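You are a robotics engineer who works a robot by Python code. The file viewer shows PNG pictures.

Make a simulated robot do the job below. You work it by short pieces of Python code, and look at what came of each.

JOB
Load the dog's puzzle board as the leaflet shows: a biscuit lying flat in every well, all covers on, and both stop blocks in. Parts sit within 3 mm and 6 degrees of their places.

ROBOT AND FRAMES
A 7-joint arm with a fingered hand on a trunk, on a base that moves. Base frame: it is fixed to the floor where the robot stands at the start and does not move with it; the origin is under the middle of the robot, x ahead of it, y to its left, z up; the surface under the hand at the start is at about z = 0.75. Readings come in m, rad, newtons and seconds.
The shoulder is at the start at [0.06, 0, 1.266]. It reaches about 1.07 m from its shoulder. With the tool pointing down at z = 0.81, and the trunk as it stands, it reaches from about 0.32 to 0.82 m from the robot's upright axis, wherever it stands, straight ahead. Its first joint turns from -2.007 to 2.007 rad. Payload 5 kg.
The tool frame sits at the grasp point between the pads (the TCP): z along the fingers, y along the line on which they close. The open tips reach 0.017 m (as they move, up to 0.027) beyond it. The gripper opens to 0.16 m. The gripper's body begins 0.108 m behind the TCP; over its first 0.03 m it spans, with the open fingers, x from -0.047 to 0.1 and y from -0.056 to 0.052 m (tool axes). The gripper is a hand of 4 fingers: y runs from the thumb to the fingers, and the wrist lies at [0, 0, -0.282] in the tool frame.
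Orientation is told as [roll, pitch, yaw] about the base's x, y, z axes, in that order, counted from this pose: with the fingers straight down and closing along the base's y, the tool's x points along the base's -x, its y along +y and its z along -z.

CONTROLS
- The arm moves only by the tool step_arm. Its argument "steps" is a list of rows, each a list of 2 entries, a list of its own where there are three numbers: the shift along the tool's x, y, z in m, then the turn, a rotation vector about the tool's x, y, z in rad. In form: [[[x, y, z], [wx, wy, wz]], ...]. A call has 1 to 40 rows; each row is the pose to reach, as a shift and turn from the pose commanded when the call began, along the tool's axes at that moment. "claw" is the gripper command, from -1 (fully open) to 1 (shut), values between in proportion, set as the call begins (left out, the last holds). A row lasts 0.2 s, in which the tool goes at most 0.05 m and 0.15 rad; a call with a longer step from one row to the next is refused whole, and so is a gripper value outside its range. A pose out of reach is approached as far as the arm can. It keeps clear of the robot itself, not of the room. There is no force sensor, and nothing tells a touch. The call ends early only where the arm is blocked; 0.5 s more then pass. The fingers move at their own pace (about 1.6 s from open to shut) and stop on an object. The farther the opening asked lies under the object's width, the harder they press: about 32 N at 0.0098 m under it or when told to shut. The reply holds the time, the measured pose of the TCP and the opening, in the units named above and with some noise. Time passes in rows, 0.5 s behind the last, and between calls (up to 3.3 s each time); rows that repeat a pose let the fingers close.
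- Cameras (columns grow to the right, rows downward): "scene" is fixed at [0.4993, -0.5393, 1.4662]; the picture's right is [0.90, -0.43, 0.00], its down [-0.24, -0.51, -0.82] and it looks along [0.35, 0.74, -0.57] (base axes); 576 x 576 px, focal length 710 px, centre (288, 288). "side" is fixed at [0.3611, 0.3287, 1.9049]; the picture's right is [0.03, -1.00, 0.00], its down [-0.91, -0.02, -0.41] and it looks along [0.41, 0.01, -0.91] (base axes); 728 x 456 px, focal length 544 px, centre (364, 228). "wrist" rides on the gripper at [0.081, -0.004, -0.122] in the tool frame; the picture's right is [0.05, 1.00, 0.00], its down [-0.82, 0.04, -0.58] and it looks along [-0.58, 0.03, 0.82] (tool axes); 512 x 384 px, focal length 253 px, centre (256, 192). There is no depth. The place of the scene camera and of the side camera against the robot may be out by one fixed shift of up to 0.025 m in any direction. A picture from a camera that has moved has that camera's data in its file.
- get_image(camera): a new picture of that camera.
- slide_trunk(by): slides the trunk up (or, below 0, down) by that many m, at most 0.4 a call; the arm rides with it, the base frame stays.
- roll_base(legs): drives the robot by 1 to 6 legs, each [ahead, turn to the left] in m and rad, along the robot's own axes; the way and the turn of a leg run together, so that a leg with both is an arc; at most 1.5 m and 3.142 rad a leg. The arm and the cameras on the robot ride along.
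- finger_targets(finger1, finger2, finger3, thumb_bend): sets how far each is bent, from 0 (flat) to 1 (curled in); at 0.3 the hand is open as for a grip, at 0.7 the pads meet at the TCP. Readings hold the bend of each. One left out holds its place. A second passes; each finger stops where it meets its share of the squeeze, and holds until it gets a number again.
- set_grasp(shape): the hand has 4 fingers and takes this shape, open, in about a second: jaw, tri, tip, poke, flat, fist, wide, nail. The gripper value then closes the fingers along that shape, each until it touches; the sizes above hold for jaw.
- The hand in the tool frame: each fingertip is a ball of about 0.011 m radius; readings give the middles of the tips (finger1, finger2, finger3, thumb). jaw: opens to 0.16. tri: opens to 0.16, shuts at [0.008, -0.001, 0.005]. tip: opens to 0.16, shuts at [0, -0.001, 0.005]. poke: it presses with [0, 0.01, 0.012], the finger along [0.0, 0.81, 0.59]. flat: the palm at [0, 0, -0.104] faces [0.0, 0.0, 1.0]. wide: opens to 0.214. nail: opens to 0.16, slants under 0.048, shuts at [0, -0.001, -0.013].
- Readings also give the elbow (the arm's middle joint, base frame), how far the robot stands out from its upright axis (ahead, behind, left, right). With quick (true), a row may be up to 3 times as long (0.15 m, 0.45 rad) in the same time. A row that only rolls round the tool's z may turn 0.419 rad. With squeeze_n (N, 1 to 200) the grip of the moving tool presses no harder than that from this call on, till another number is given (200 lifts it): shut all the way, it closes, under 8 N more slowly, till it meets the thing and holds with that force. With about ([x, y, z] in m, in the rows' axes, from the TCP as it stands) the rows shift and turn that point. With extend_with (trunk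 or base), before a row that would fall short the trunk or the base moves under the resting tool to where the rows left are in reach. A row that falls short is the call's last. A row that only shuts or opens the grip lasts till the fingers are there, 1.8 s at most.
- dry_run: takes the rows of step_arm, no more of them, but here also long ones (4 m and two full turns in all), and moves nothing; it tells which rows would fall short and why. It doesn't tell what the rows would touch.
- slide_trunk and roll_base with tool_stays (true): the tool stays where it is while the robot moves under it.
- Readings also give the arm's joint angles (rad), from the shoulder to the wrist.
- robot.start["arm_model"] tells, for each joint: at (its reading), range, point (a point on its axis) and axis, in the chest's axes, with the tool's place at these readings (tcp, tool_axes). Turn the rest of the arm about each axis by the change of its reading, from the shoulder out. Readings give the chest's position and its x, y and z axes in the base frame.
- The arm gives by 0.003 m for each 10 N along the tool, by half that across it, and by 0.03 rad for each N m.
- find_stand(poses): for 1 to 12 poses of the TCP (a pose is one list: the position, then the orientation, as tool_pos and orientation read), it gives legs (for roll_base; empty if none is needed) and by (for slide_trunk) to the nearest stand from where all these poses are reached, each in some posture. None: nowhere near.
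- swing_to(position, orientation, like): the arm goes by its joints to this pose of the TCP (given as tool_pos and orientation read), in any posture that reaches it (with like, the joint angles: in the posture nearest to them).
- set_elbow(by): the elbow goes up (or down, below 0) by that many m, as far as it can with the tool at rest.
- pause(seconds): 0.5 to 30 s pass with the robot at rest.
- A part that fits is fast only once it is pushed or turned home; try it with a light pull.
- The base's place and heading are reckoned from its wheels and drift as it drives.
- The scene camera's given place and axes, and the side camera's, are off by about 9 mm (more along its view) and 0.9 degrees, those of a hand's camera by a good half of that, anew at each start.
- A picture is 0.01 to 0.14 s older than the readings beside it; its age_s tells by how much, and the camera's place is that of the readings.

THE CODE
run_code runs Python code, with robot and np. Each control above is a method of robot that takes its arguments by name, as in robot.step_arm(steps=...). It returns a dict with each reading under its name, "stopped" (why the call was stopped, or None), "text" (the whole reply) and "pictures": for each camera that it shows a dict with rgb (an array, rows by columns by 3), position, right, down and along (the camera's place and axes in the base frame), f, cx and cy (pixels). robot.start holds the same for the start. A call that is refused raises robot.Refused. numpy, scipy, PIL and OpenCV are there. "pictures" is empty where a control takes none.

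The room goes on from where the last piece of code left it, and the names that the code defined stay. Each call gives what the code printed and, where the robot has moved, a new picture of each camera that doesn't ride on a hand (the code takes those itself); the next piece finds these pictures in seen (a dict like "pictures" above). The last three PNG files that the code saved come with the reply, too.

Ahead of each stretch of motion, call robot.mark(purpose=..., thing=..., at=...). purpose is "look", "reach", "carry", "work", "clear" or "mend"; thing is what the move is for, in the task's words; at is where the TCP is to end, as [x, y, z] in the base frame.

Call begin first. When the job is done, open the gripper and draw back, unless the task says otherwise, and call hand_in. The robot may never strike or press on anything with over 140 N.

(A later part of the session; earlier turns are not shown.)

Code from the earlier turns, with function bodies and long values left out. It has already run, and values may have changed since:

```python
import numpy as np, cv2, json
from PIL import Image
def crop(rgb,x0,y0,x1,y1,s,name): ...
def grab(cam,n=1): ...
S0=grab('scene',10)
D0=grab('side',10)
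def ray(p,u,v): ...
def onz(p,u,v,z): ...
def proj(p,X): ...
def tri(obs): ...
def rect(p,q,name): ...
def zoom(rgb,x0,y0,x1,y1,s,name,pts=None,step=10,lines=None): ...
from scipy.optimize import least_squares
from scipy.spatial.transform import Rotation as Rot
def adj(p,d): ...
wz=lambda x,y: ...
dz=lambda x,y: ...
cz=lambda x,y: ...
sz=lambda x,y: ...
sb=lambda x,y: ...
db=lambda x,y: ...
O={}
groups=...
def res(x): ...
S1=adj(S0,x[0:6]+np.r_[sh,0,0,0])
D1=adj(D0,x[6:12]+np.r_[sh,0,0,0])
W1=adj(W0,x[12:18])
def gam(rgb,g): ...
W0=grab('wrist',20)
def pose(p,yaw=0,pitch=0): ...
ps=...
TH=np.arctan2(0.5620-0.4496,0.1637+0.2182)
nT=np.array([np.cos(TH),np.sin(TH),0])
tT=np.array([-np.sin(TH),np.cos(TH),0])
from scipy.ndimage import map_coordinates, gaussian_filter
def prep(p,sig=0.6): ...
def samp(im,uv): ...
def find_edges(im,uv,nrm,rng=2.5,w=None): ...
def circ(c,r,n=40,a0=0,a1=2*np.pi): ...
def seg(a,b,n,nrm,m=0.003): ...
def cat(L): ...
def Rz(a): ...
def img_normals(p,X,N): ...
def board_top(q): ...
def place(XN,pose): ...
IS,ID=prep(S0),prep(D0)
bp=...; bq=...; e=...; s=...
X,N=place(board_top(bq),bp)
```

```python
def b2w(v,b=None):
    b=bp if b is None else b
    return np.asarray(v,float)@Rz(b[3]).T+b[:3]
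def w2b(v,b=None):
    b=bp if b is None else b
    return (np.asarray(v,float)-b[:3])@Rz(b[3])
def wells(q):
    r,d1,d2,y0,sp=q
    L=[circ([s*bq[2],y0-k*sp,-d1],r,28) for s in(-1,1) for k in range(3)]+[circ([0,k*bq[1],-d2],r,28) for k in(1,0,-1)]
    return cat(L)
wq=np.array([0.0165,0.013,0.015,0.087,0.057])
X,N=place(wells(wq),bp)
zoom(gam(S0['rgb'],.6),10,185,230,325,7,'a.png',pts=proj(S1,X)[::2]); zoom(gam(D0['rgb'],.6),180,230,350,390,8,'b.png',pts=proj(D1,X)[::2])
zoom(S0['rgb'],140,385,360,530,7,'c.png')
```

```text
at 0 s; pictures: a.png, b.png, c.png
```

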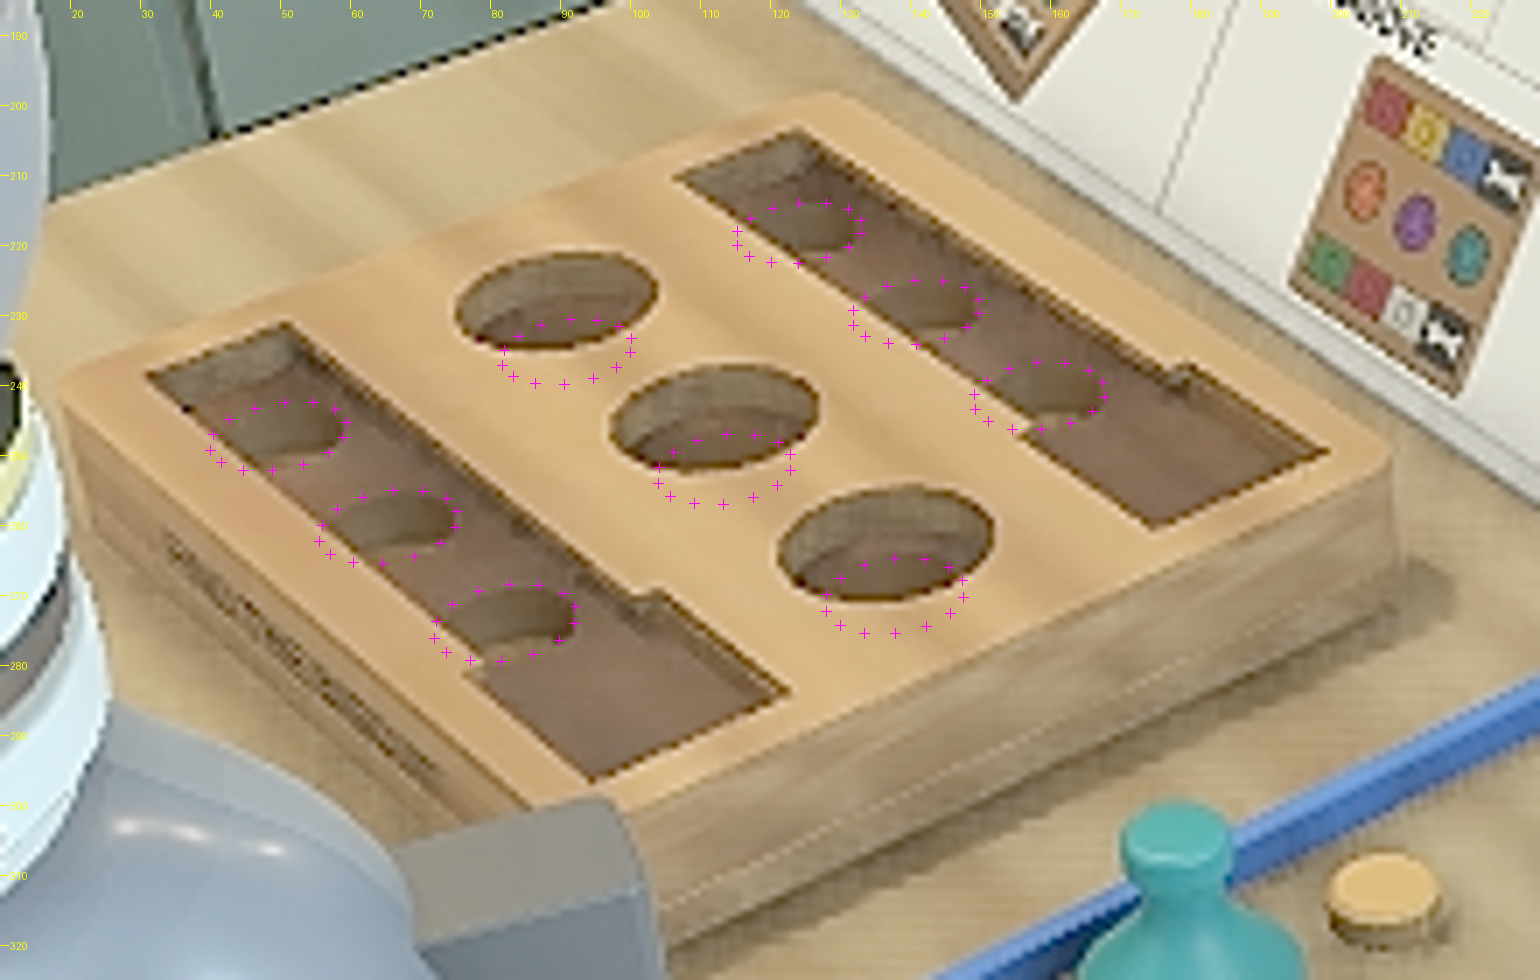

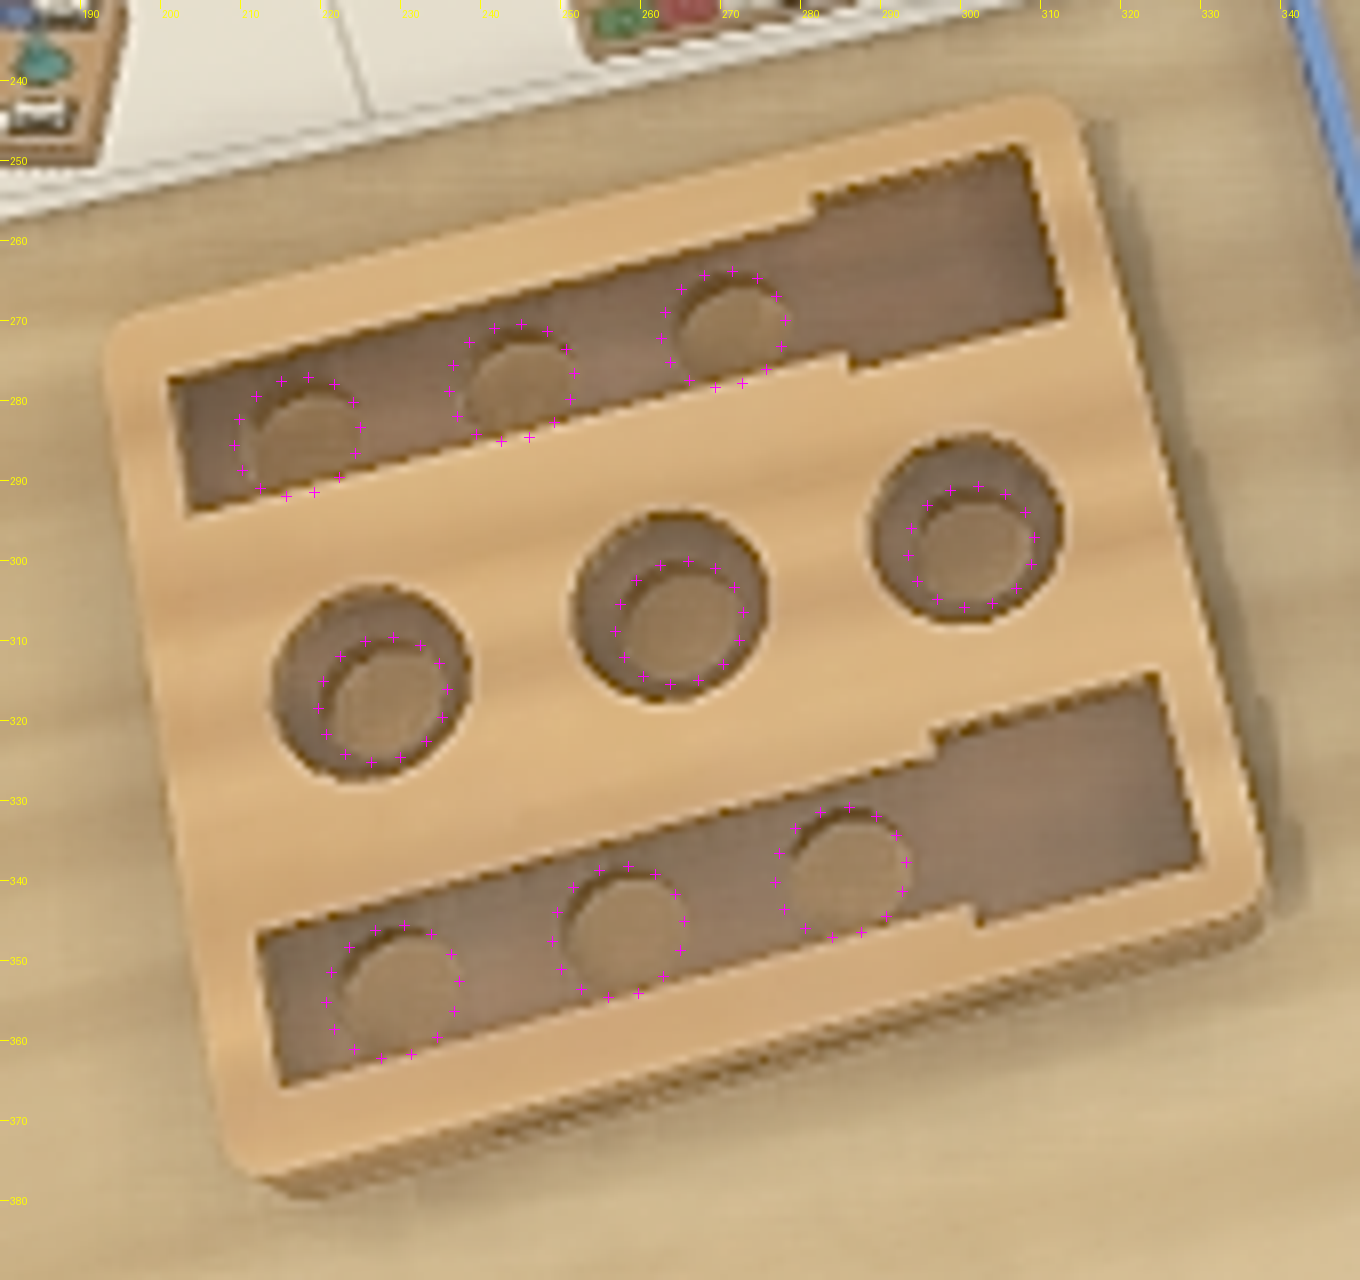

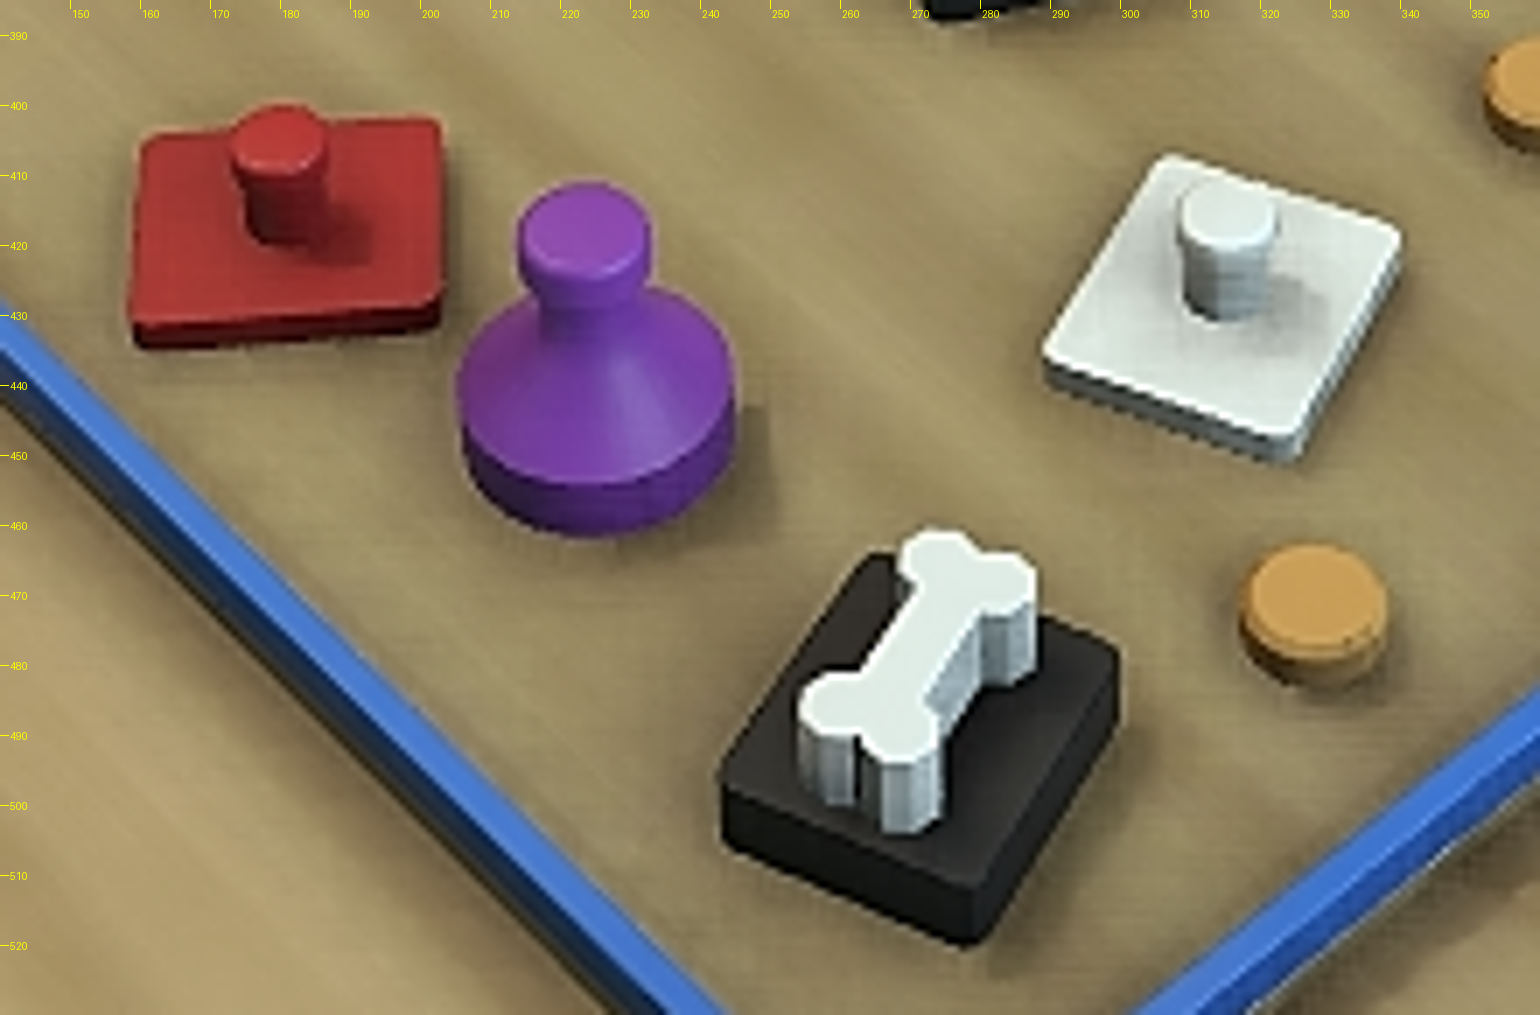

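```python
def rectm(W,L,z,n=8,m=0.005):   # local x: width, local y: length
    return cat([seg([e*W/2,-L/2,z],[e*W/2,L/2,z],n,[e,0,0],m) for e in(-1,1)]+[seg([-W/2,e*L/2,z],[W/2,e*L/2,z],n,[0,e,0],m) for e in(-1,1)])
def fit(model,x0,views,rng=2.0,its=4,w=None,thr=6,prior=None,sel=None):
    x=np.array(x0,float)
    for it in range(its):
        X,N=model(x); E=[]
        for p,im in views:
            uv,n=img_normals(p,X,N); e,m=find_edges(im,uv,n,rng if it<2 else min(rng,1.5),w=w); ok=m>thr
            if sel is not None: ok&=sel(p,X,N)
            E.append((p,e,n,ok))
        def f(y):
            X,_=model(y); r=[(((proj(p,X)-e)*n).sum(1))[ok] for p,e,n,ok in E]
            if prior is not None: r.append(prior(y))
            return np.concatenate(r)
        s=least_squares(f,x,loss='cauchy',f_scale=.3,x_scale=1e-3); x=s.x
    return x,np.median(np.abs(s.fun)),len(s.fun)
V=[(S1,IS),(D1,ID)]
BI={}
for n in groups['b']:
    c=tri([(S1,*O[n]['S']),(D1,*O[n]['D'])])[0]
    x,e,k=fit(lambda x:circ(x[:3],x[3],32),np.r_[c,0.012],V,rng=1.5,w=[-.8,-.5,.2]); BI[n]=x; print(n,x.round(4),round(e,2),k)
# sliders: corners in the side picture
SLc={'redN':[(667,930),(762,968),(724,1082),(624,1040)],'redF':[(647,232),(736,186),(785,254),(696,300)],'blue':[(443,255),(539,264),(529,362),(433,352)],
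'green':[(494,441),(578,406),(629,492),(545,535)],'yellow':[(381,668),(464,618),(529,707),(447,760)],'white':[(793,697),(867,638),(948,719),(875,783)]}
SL={}
for n,cs in SLc.items():
    Q=np.array([onz(D1,*cz(*c),0.792) for c in cs]); c=Q.mean(0); e1=(Q[1]-Q[0]+Q[2]-Q[3])/2; e2=(Q[2]-Q[1]+Q[3]-Q[0])/2
    if np.linalg.norm(e1)>np.linalg.norm(e2): e1,e2=e2,e1
    yaw=(np.arctan2(e1[1],e1[0])+np.pi/2)%np.pi-np.pi/2
    x,e,k=fit(lambda x:place(rectm(x[4],x[5],0),x[:4]),np.r_[c,yaw,np.linalg.norm(e1),np.linalg.norm(e2)],V,rng=1.5,sel=lambda p,X,N:((p['position']-X)*N).sum(1)<0.15)
    SL[n]=x; print(n,x.round(4),round(e,2),k)
BKc={'blkM':[(593,610),(695,625),(680,725),(576,712)],'blkN':[(955,883),(1035,818),(1117,903),(1036,968)]}
BK={}
for n,cs in BKc.items():
    Q=np.array([onz(D1,*cz(*c),0.801) for c in cs]); c=Q.mean(0); e1=(Q[1]-Q[0]+Q[2]-Q[3])/2; e2=(Q[2]-Q[1]+Q[3]-Q[0])/2
    if np.linalg.norm(e1)>np.linalg.norm(e2): e1,e2=e2,e1
    yaw=(np.arctan2(e1[1],e1[0])+np.pi/2)%np.pi-np.pi/2
    x,e,k=fit(lambda x:place(rectm(x[4],x[5],0),x[:4]),np.r_[c,yaw,np.linalg.norm(e1),np.linalg.norm(e2)],V,rng=1.5,w=[.7,.6,.4],sel=lambda p,X,N:((p['position']-X)*N).sum(1)<0.15)
    BK[n]=x; print(n,x.round(4),round(e,2),k)
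L=[place(rectm(x[4],x[5],0),x[:4])[0] for x in list(SL.values())+list(BK.values())]+[circ(x[:3],x[3],12)[0] for x in BI.values()]
zoom(S0['rgb'],100,230,550,540,3.4,'a.png',pts=proj(S1,np.vstack(L)),step=50);zoom(D0['rgb'],330,110,580,360,5.5,'b.png',pts=proj(D1,np.vstack(L)),step=50)
print('knob',tri([(S1,180,404.8),(D1,*cz(701,994))]), tri([(S1,315.3,415.3),(D1,*cz(879,694))]))
print('bone',tri([(S1,271,477.3),(D1,*cz(1050,882))]))
```

```text
b1 [1.0607 0.3499 0.7955 0.0123] 0.14 64
b2 [1.1441 0.1019 0.7948 0.0123] 0.16 64
b3 [0.9946 0.0249 0.7943 0.0118] 0.19 64
b4 [0.8873 0.0303 0.7939 0.0118] 0.21 64
b5 [ 0.787  -0.0615  0.7939  0.0119] 0.24 64
b6 [0.8199 0.2894 0.7951 0.0119] 0.2 64
b7 [0.7669 0.2993 0.794  0.0116] 0.17 64
b8 [0.7041 0.1947 0.794  0.0116] 0.18 64
b9 [0.6338 0.2751 0.7947 0.0124] 0.17 64
redN [0.6575 0.1046 0.792  1.2122 0.0506 0.0571] 0.08 46
redF [ 0.7503 -0.1089  0.7929  0.5138  0.7868  0.0563] 0.1 23
blue [-3.088   0.8571  0.7961 -1.6702  0.4638 -8.3736] 0.05 19
green [ 0.5898  0.0052  0.7933 -1.1507  0.0492  0.81  ] 0.09 20
yellow [ 0.8448  0.2138  0.7936 -1.0669  0.0116 -0.    ] 0.05 17
white [ 0.8063  0.0108  0.793  -0.8772  0.0492  0.0571] 0.04 40
blkM [-0.4162  0.3504  0.7949  1.3912  0.051   2.5758] 0.1 24
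blkN [ 0.7219 -0.0695  0.8005 -0.9238  0.0226  0.0566] 0.11 33
knob (array([0.65771816, 0.10476539, 0.81251771]), [array([-0.4,  0.2]), array([-0. , -0.3])]) (array([0.80690295, 0.01157357, 0.81249419]), [array([-0.2,  0.1]), array([ 0. , -0.1])])
bone (array([ 0.71331891, -0.05845076,  0.81792391]), [array([-0.2,  0.1]), array([ 0. , -0.1])])
at 0 s; pictures: a.png, b.png
```

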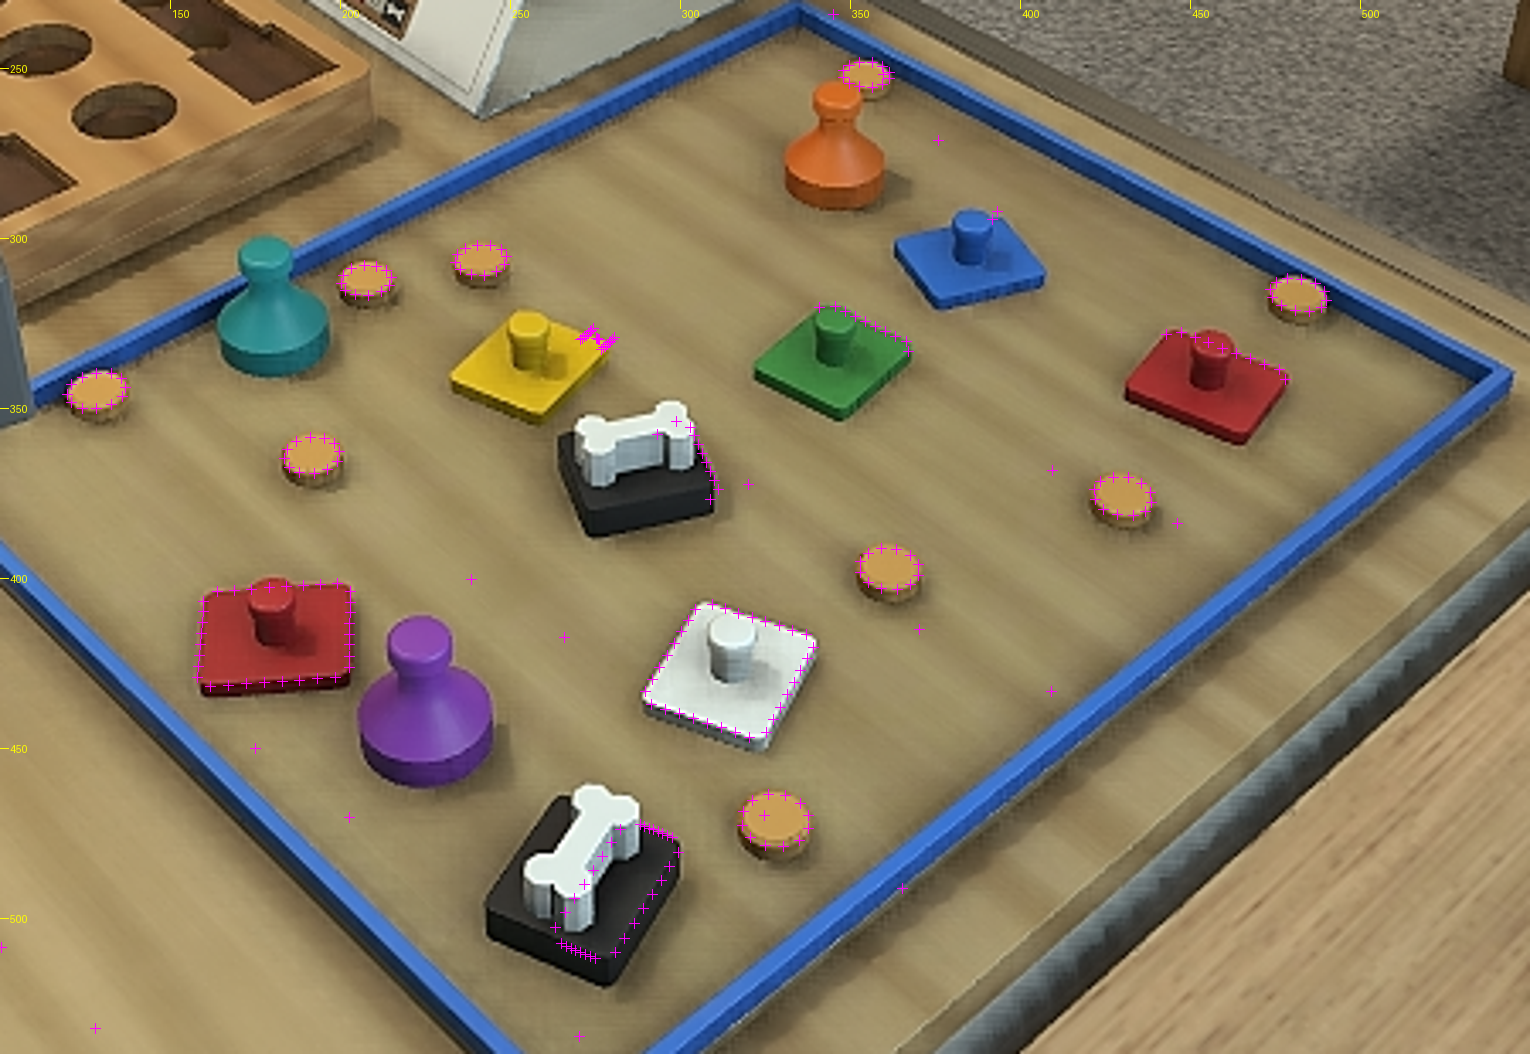

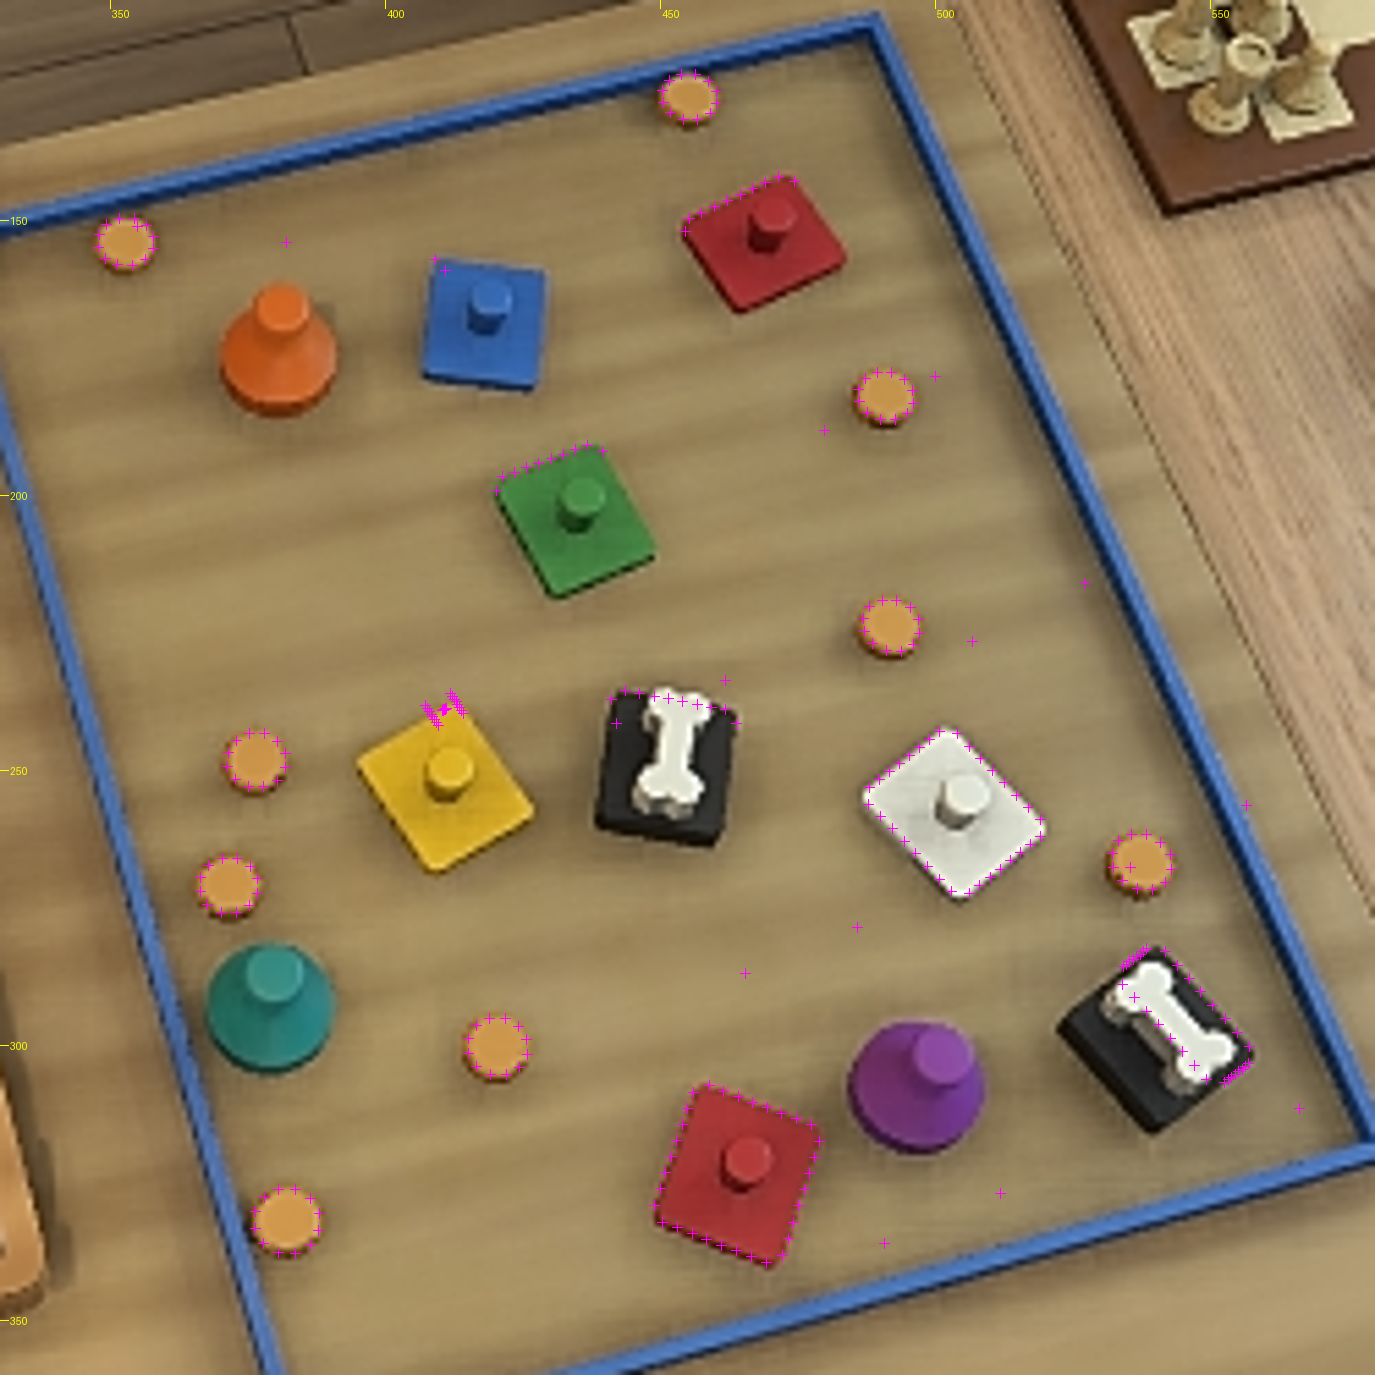

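```python
def sil(XN,p,h):   # prism outline: top edge where it faces away, bottom edge where it faces the camera
    X,N=XN; X=X.copy(); X[((p['position']-X)*N).sum(1)>0,2]-=h; return X,N
def fitv(model,x0,views,rng=2.0,its=4,w=None,thr=6,prior=None,fs=.3):
    x=np.array(x0,float)
    for it in range(its):
        E=[]
        for p,im in views:
            X,N=model(x,p); uv,n=img_normals(p,X,N); e,m=find_edges(im,uv,n,rng if it<2 else min(rng,1.5),w=w); E.append((p,e,n,m>thr))
        def f(y):
            r=[(((proj(p,model(y,p)[0])-e)*n).sum(1))[ok] for p,e,n,ok in E]
            if prior is not None: r.append(prior(y))
            return np.concatenate(r)
        s=least_squares(f,x,loss='cauchy',f_scale=fs,x_scale=1e-3); x=s.x
    return x,np.median(np.abs(s.fun)),len(s.fun)
TABLE=np.array([160,140,95.])
COL={'redN':[-.2,.8,.45],'redF':[-.2,.8,.45],'blue':[.8,.3,-.55],'green':[.9,.15,.35],'yellow':[0,-.1,.95],'white':[-.3,-.5,-.8],'blkM':[.7,.6,.4],'blkN':[.7,.6,.4]}
def init_rect(cs,z):
    Q=np.array([onz(D1,*cz(*c),z) for c in cs]); c=Q.mean(0); e1=(Q[1]-Q[0]+Q[2]-Q[3])/2; e2=(Q[2]-Q[1]+Q[3]-Q[0])/2
    if np.linalg.norm(e1)>np.linalg.norm(e2): e1,e2=e2,e1
    return np.r_[c,(np.arctan2(e1[1],e1[0])+np.pi/2)%np.pi-np.pi/2,np.linalg.norm(e1),np.linalg.norm(e2)]
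PT={}
for n,cs in list(SLc.items())+list(BKc.items()):
    h0=0.015 if n[:3]=='blk' else 0.006
    x0=np.r_[init_rect(cs,0.7865+h0),h0]; print(n,'init',x0.round(4)); x0[4:6]=[.049,.057]
    x,e,k=fitv(lambda x,p:sil(place(rectm(x[4],x[5],0),x[:4]),p,x[6]),x0,V,rng=2,w=COL[n],prior=lambda y:np.array([(y[6]-h0)/.01]))
    PT[n]=x; print('   ',x.round(4),round(e,2),k,'table z',round(x[2]-x[6],4))
CV={}
for n,k,w in(('teal','kt',[.9,.2,-.2]),('purple','kp',[.3,.85,-.4]),('orange','ko',[-.3,.7,.6])):
    c=tri([(S1,*O[k]['S']),(D1,*O[k]['D'])])[0]
    x,e,kk=fitv(lambda x,p:sil(circ(x[:3],x[3],40),p,x[4]),[c[0],c[1],0.7995,0.0245,0.013],V,rng=2,w=w,prior=lambda y:np.array([(y[4]-.013)/.005])); CV[n]=x; print(n,c.round(4),x.round(4),round(e,2),kk)
for nm,p,rg,box,sc in(('a.png',S1,S0,(100,230,550,540),3.4),('b.png',D1,D0,(330,110,580,360),5.5)):
    L=[sil(place(rectm(x[4],x[5],0),x[:4]),p,x[6])[0] for x in PT.values()]+[sil(circ(x[:3],x[3],20),p,x[4])[0] for x in CV.values()]
    zoom(rg['rgb'],*box,sc,nm,pts=proj(p,np.vstack(L)),step=50)
```

```text
redN init [0.6576 0.1043 0.7925 1.1916 0.0476 0.0575 0.006 ]
    [0.6578 0.1043 0.7921 1.216  0.05   0.0581 0.0067] 0.12 63 table z 0.7854
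redF init [1.0711 0.0718 0.7925 0.5193 0.048  0.0575 0.006 ]
    [1.0713 0.0721 0.7925 0.5084 0.0503 0.0574 0.0065] 0.06 63 table z 0.7861
blue init [1.0274 0.195  0.7925 1.4863 0.0505 0.0597 0.006 ]
    [1.027  0.1945 0.7931 1.4727 0.0497 0.0567 0.0075] 0.07 63 table z 0.7856
green init [ 0.9341  0.158   0.7925 -1.0751  0.0494  0.0563  0.006 ]
    [ 0.9338  0.1585  0.7919 -1.1234  0.0507  0.0588  0.0056] 0.08 65 table z 0.7863
yellow init [ 0.8121  0.2134  0.7925 -0.9635  0.0495  0.0564  0.006 ]
    [ 0.8115  0.2137  0.7927 -1.0174  0.0549  0.0629  0.0036] 0.15 59 table z 0.7891
white init [ 0.8068  0.0108  0.7925 -0.8588  0.0508  0.056   0.006 ]
    [ 0.8066  0.0109  0.7925 -0.8771  0.05    0.0572  0.    ] 0.1 65 table z 0.7924
blkM init [0.8216 0.126  0.8015 1.452  0.0503 0.0543 0.015 ]
    [0.8213 0.1255 0.801  1.4141 0.0497 0.0554 0.0155] 0.1 51 table z 0.7855
blkN init [ 0.713  -0.0568  0.8015 -0.8995  0.0526  0.0526  0.015 ]
    [ 0.7138 -0.0587  0.8004 -0.9176  0.0501  0.0561  0.0145] 0.08 61 table z 0.786
teal [0.7164 0.2821 0.838 ] [0.7168 0.2827 0.7987 0.0245 0.0123] 0.15 76
purple [0.6928 0.0355 0.839 ] [0.6924 0.0348 0.8001 0.0245 0.0135] 0.11 78
orange [1.0037 0.2831 0.8392] [1.0049 0.2829 0.7999 0.0245 0.0135] 0.11 65
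at 0 s; pictures: a.png, b.png
```

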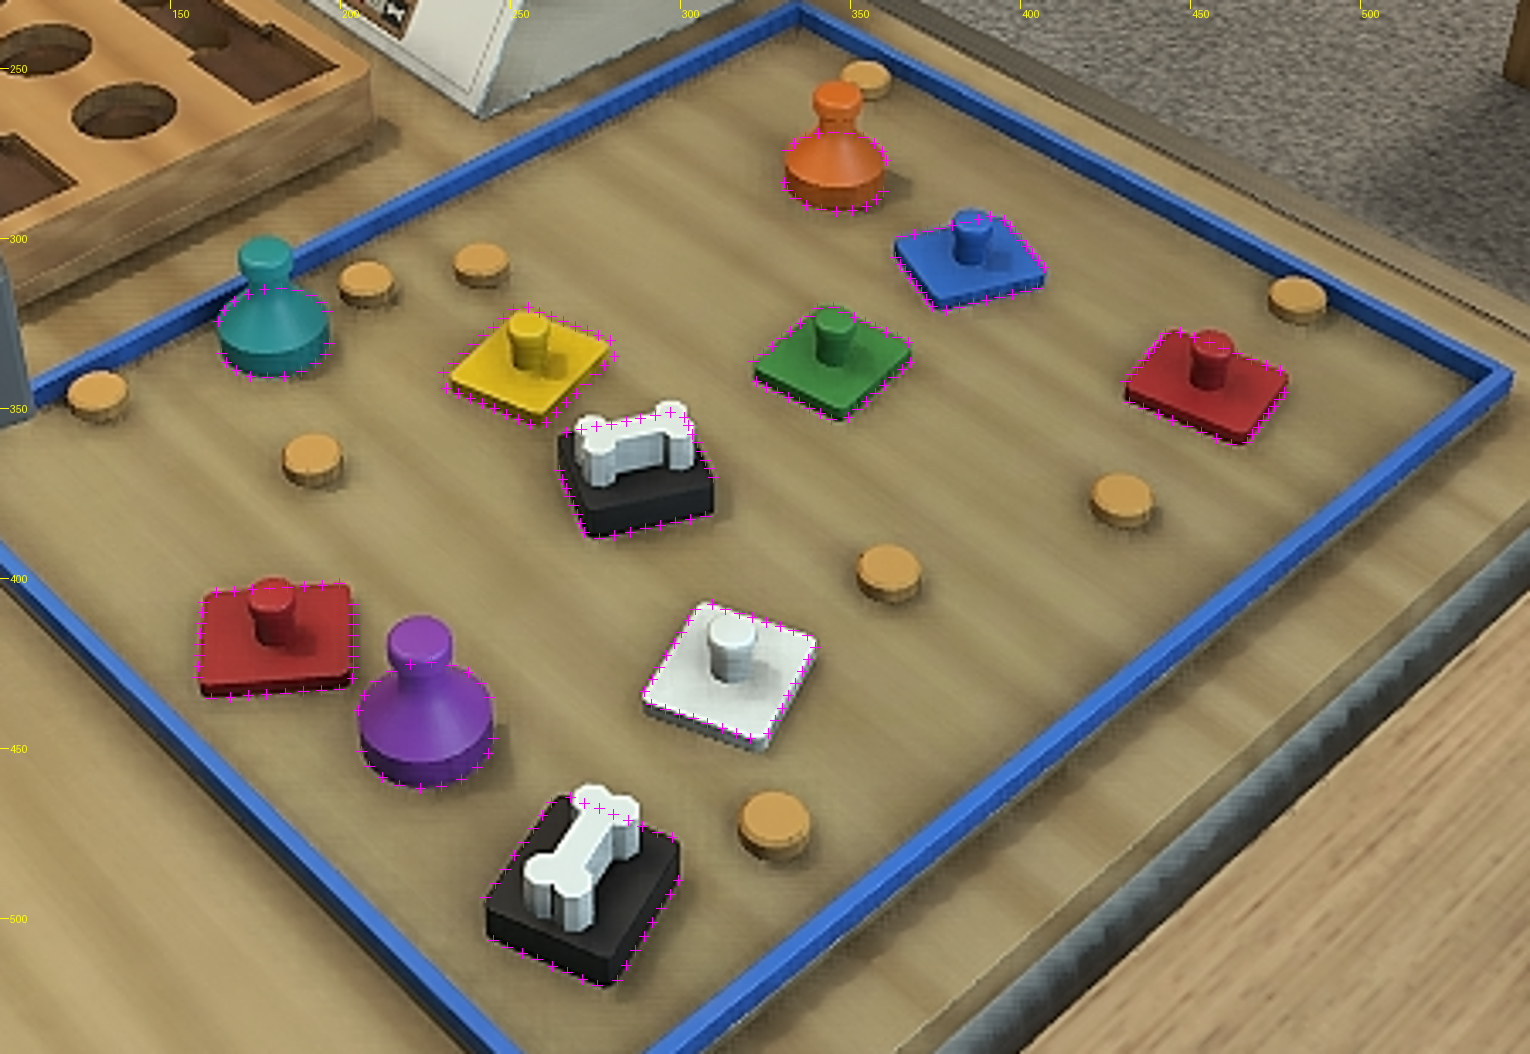

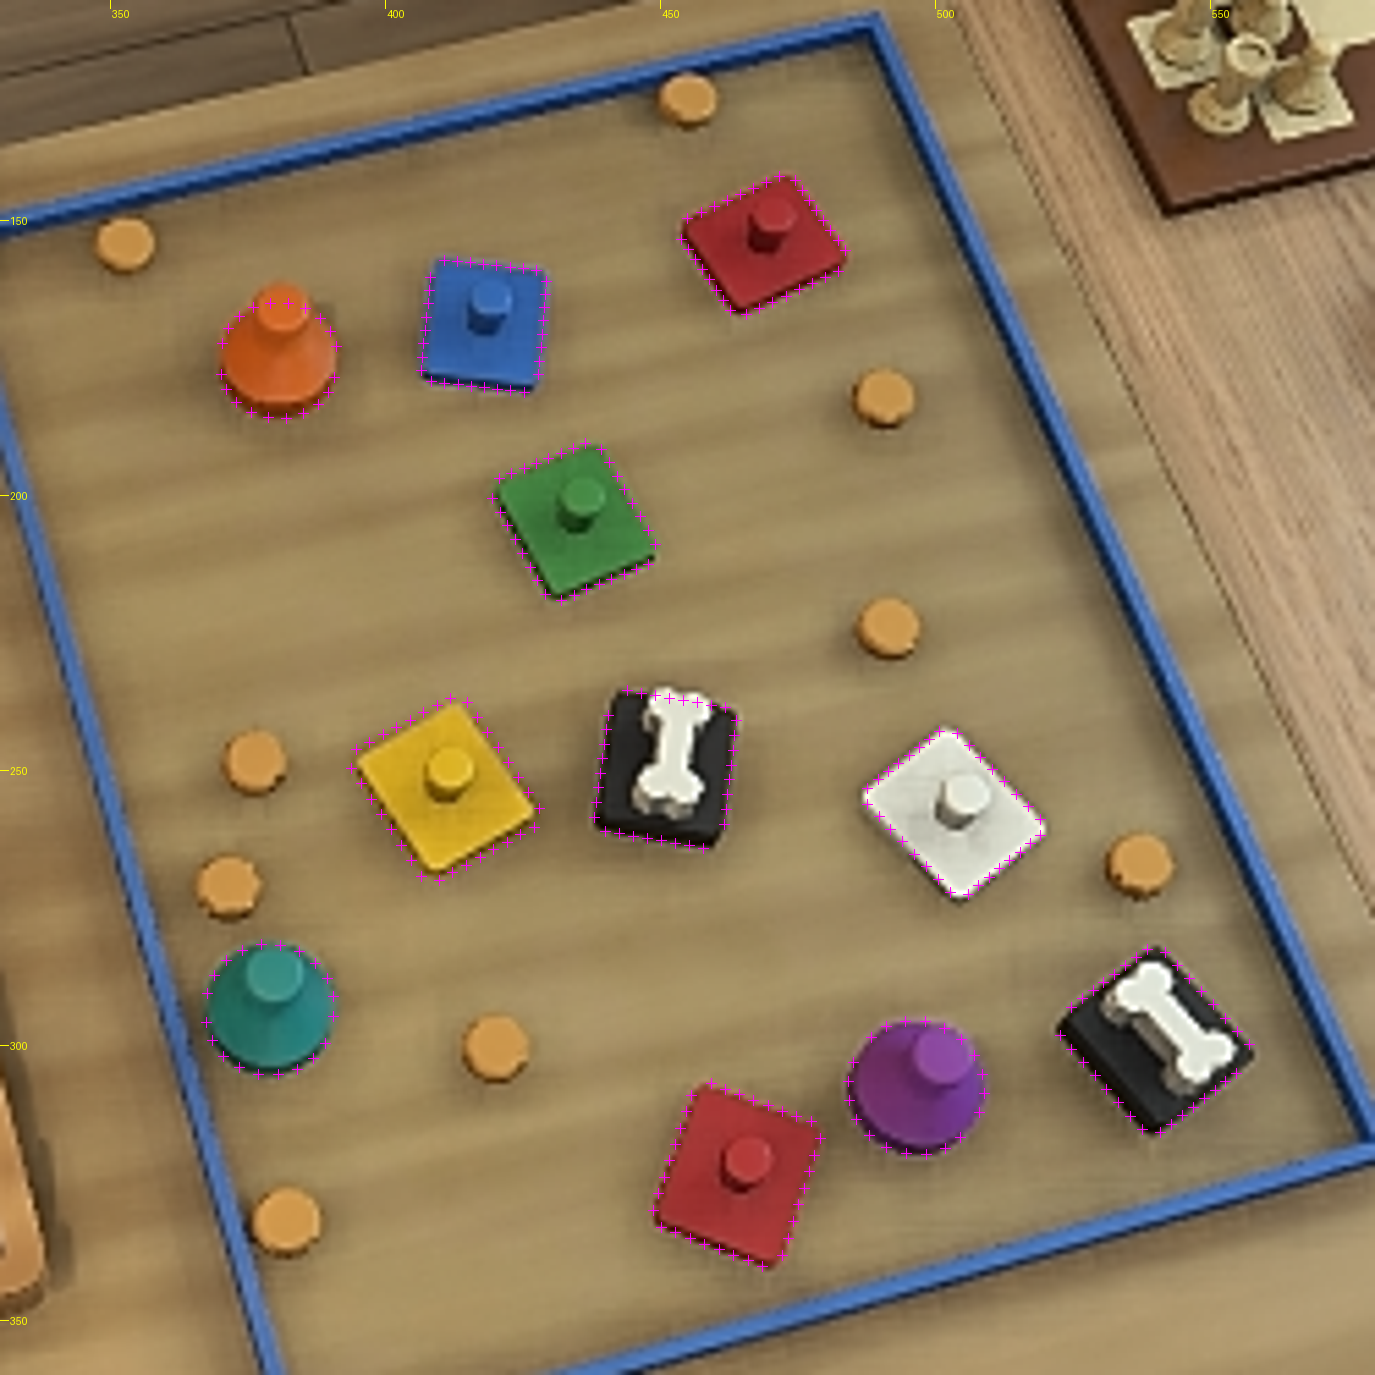

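```python
import time
t=time.time()
ps_=[robot.get_image(camera='wrist')['pictures']['wrist'] for i in range(10)]
print(time.time()-t)
print(np.array([p['position'] for p in ps_]).round(5)); print(np.array([p['along'] for p in ps_]).round(5))
AM=robot.start['arm_model']; AQ=np.array(AM['at']); AP=np.array(AM['point']); AA=np.array(AM['axis']); AA/=np.linalg.norm(AA,axis=1)[:,None]; AR=np.array(AM['range'])
def fk(q,allp=False):
    R=np.eye(3);t=np.zeros(3);pts=[]
    for i in range(7):
        pts.append(R@AP[i]+t)
        Ri=Rot.from_rotvec(AA[i]*(q[i]-AQ[i])).as_matrix(); t=R@(AP[i]-Ri@AP[i])+t; R=R@Ri
    p=R@np.array(AM['tcp'])+t; Rt=R@np.array(AM['tool_axes']).T
    return (p,Rt,pts) if allp else (p,Rt)
R0=np.diag([-1.,1,-1])
def ori2R(o): return Rot.from_euler('xyz',o).as_matrix()@R0
def R2ori(R): return Rot.from_matrix(R@R0).as_euler('xyz')
def RT(yaw,tilt=0.,tdir=None):
    # tool down, turned by yaw; fingertips leaned by tilt toward heading tdir (default: the hand's own forward)
    if tdir is None: tdir=yaw
    ax=np.array([np.sin(tdir),-np.cos(tdir),0]); return Rot.from_rotvec(ax*tilt).as_matrix()@Rz(yaw)@R0
def ik(p,R,q0):
    def f(q):
        a,b=fk(q); return np.r_[(a-p)*10,Rot.from_matrix(b@R.T).as_rotvec(),(q-q0)*0.003]
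    s=least_squares(f,np.clip(q0,AR[:,0]+1e-3,AR[:,1]-1e-3),bounds=(AR[:,0],AR[:,1])); return s.x,np.linalg.norm(s.fun[:3])/10
for yaw in(0,0.5,-0.5):
    q,e=ik(np.array([0.7,0,-0.4]),RT(yaw),AQ); print(yaw,q.round(2),round(e,4))
for dz in(-0.47,-0.37,-0.3):
    print(dz,[(r,round(ik(np.array([r,0,dz]),RT(0),AQ)[1],3)) for r in(.8,.82,.84,.86)])
print(RT(0,0.3)[:,2])
```

```text
5.361085653305054
[[ 0.3946 -0.2256  1.2015]
 [ 0.3946 -0.2256  1.2015]
 [ 0.3946 -0.2256  1.2015]
 [ 0.3946 -0.2256  1.2015]
 [ 0.3946 -0.2256  1.2015]
 [ 0.3946 -0.2256  1.2015]
 [ 0.3946 -0.2256  1.2015]
 [ 0.3946 -0.2256  1.2015]
 [ 0.3946 -0.2256  1.2015]
 [ 0.3946 -0.2256  1.2015]]
[[ 0.5757  0.03   -0.8171]
 [ 0.5757  0.03   -0.8171]
 [ 0.5757  0.03   -0.8171]
 [ 0.5757  0.03   -0.8171]
 [ 0.5757  0.03   -0.8171]
 [ 0.5757  0.03   -0.8171]
 [ 0.5757  0.03   -0.8171]
 [ 0.5757  0.03   -0.8171]
 [ 0.5757  0.03   -0.8171]
 [ 0.5757  0.03   -0.8171]]
0 [-0.14  1.07 -0.22  1.38  0.07  0.84 -1.98] 0.0
0.5 [-0.07  1.06 -0.11  1.38 -0.07  0.82 -2.38] 0.0
-0.5 [-0.21  1.09 -0.32  1.38  0.2   0.86 -1.57] 0.0
-0.47 [(0.8, np.float64(0.0)), (0.82, np.float64(0.0)), (0.84, np.float64(0.002)), (0.86, np.float64(0.005))]
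-0.37 [(0.8, np.float64(0.0)), (0.82, np.float64(0.0)), (0.84, np.float64(0.0)), (0.86, np.float64(0.002))]
-0.3 [(0.8, np.float64(0.0)), (0.82, np.float64(0.0)), (0.84, np.float64(0.0)), (0.86, np.float64(0.002))]
[ 0.29552021  0.         -0.95533649]
at 0 s; pictures: none, as the robot has not moved
```

```python
for nm,uv,zs in(('foot',(566,402),(0,)),('foot2',(570,402),(0,)),('joint',(604,398),(.2,.25,.3,.35)),('stretch',(650,450),(.2,.25,.3,.35)),('leg top',(626,394),(.45,.5,.55))):
    for z in zs:
        Q=onz(D1,*uv,z); print(nm,z,round(Q@nT,3),round(Q@tT,3))
for n,x in list(BI.items())+list(PT.items())+list(CV.items()): print(n,round(x[:3]@nT,3),round(x[:3]@tT,3))
for n in('tFL','tFR','tNR','lf1','lf2'):
    Q=tri([({'S':S1,'D':D1,'W':W1}[c],*uv) for c,uv in O[n].items()])[0]; print(n,round(Q@nT,3),round(Q@tT,3),round(Q[2],3))
Q=tri([(S1,110+655/5,30+1172/5),(D1,60+1297/5,90+688/5)])[0]; print('leaflet foot right',round(Q@nT,3),round(Q@tT,3),round(Q[2],3))
Q=onz(S1,110+1047/5,30+995/5,0.787); print('leaflet plate far right',round(Q@nT,3),round(Q@tT,3))
Q=onz(S1,110+885/5,30+915/5,0.787); print('leaflet prop far',round(Q@nT,3),round(Q@tT,3))
Q=onz(D1,*cz(327,1247),0.7957); print('tNL',round(Q@nT,3),round(Q@tT,3))
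```

```text
foot 0 0.475 -0.53
foot2 0 0.472 -0.543
joint 0.2 0.452 -0.569
joint 0.25 0.452 -0.547
joint 0.3 0.452 -0.524
joint 0.35 0.451 -0.502
stretch 0.2 0.284 -0.636
stretch 0.25 0.288 -0.611
stretch 0.3 0.293 -0.587
stretch 0.35 0.298 -0.562
leg top 0.45 0.445 -0.516
leg top 0.5 0.445 -0.492
leg top 0.55 0.444 -0.467
b1 1.116 0.036
b2 1.126 -0.225
b3 0.961 -0.257
b4 0.86 -0.221
b5 0.738 -0.281
b6 0.868 0.046
b7 0.82 0.071
b8 0.73 -0.012
b9 0.686 0.085
redN 0.661 -0.086
redF 1.048 -0.233
blue 1.04 -0.103
green 0.941 -0.112
yellow 0.839 -0.024
white 0.777 -0.217
blkM 0.823 -0.112
blkN 0.668 -0.258
teal 0.767 0.069
purple 0.674 -0.162
orange 1.044 -0.012
tFL 1.143 0.113 0.796
tFR 1.147 -0.322 0.796
tNR 0.603 -0.328 0.795
lf1 1.111 0.568 1.045
lf2 1.103 0.153 1.044
leaflet foot right 0.955 0.156 0.783
leaflet plate far right 1.136 0.146
leaflet prop far 1.132 0.233
tNL 0.598 0.109
at 0 s; pictures: none, as the robot has not moved
```

```python
LOG=[]
def show(r,keys=('clock','stopped','tool_pos','orientation','gripper_width','bend','fingertips','joint angles','chest position','robot x, y, heading')):
    print(' | '.join('%s: %s'%(k,r[k]) for k in keys if k in r and r[k] is not None))
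robot.mark(purpose='reach',thing='biscuit',at=[0.73,-0.05,1.079])
r=robot.roll_base(legs=[[0.21,0.286]]); print(r['text']); LAST=r
Wa=grab('wrist',8); Image.fromarray(Wa['rgb']).resize((1024,768),Image.BICUBIC).save('a.png')
```

```text
clock: 1.9
tool_pos: [0.7297, -0.0423, 1.0793]
orientation: [-0.001, -0.001, 0.296]
gripper_width: 0.1598
shape: jaw
bend: [0.3, 0.3, 0.3, 0.3]
fingertips: [[0.0298, 0.0899, 0.0061], [0.0007, 0.0899, 0.0058], [-0.0297, 0.0901, 0.0055], [0.0, -0.0921, 0.0037]]
joint angles: [0.216, 0.365, -0.312, 2.023, -0.082, 0.906, -2.429]
elbow: [0.4395, 0.049, 1.6137]
trunk travel left (down, up): [-0.875, 0.115]
robot x, y, heading: [0.2101, 0.0293, 0.294]
stands out: [0.544, 0.302, 0.345, 0.345]
chest position: [0.2097, 0.0296, 1.2664]
chest axes: [[0.957, 0.29, -0.0004], [-0.29, 0.957, -0.0001], [0.0003, 0.0002, 1.0]]
at 2 s; pictures: scene, side, a.png
```

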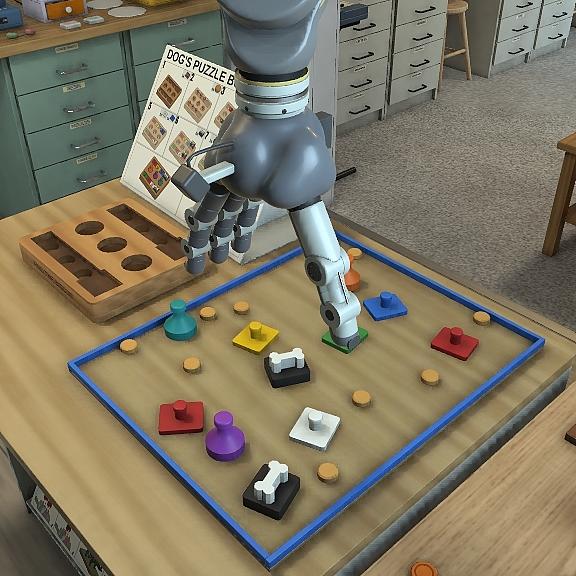

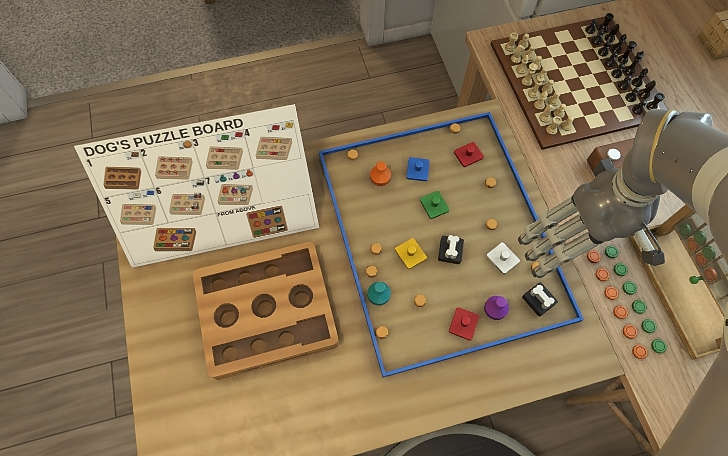

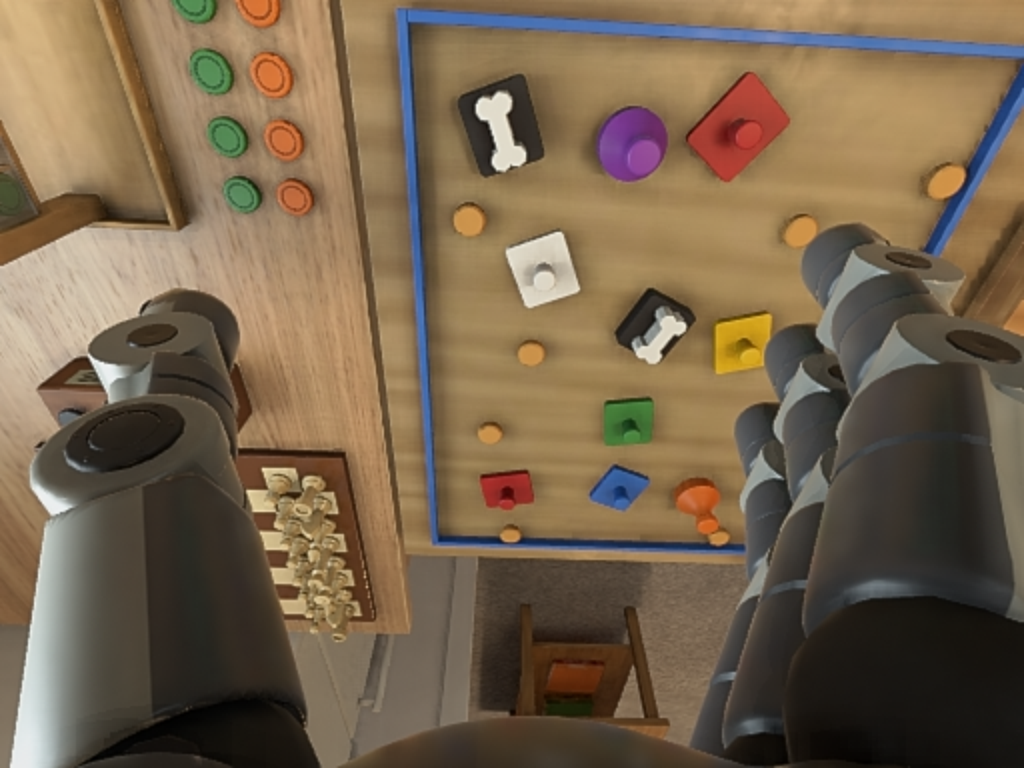

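```python
Sa=grab('scene',4); Da=grab('side',4)
def camR(p): return np.stack([p['right'],p['down'],p['along']],1)
def mount_from(p,r):
    R=ori2R(r['orientation']); return R.T@(p['position']-np.array(r['tool_pos'])), R.T@camR(p)
for p,rr in((W0,robot.start),(Wa,LAST)):
    a,b=mount_from(p,rr); print(a.round(4),b.round(4).T.tolist())
def sphere_outline(p,c,r,n=36):
    d=c-p['position']; L=np.linalg.norm(d); d=d/L; e1=np.cross(d,p['right']); e1/=np.linalg.norm(e1); e2=np.cross(d,e1)
    a=np.linspace(0,2*np.pi,n,endpoint=False); rr=r*np.sqrt(1-(r/L)**2); N=np.cos(a)[:,None]*e1+np.sin(a)[:,None]*e2
    return c-d*r*r/L+rr*N,N
Rt=ori2R(LAST['orientation']); tp=np.array(LAST['tool_pos'])
T=[tp+Rt@np.array(t) for t in [[0.03,0.09,0.006],[0,0.09,0.006],[-0.03,0.09,0.006],[0,-0.0921,0.0037]]]
pts=lambda p:proj(p,np.vstack([sphere_outline(p,t,0.011,16)[0] for t in T]))
zoom(gam(Wa['rgb'],.7),0,90,512,260,3,'a.png',pts=pts(Wa),step=50)
zoom(Sa['rgb'],160,90,380,370,4.5,'b.png',pts=pts(S1),step=50)
zoom(Da['rgb'],500,190,620,300,9,'c.png',pts=pts(D1),step=50)
```

```text
[ 0.0837 -0.0048 -0.1221] [[0.0502, 0.9987, -0.0014], [-0.8156, 0.0401, -0.5774], [-0.5765, 0.0302, 0.8165]]
[ 0.0825 -0.0041 -0.1228] [[0.0495, 0.9988, -0.0029], [-0.8161, 0.0388, -0.5765], [-0.5756, 0.0309, 0.817]]
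at 2 s; pictures: a.png, b.png, c.png
```

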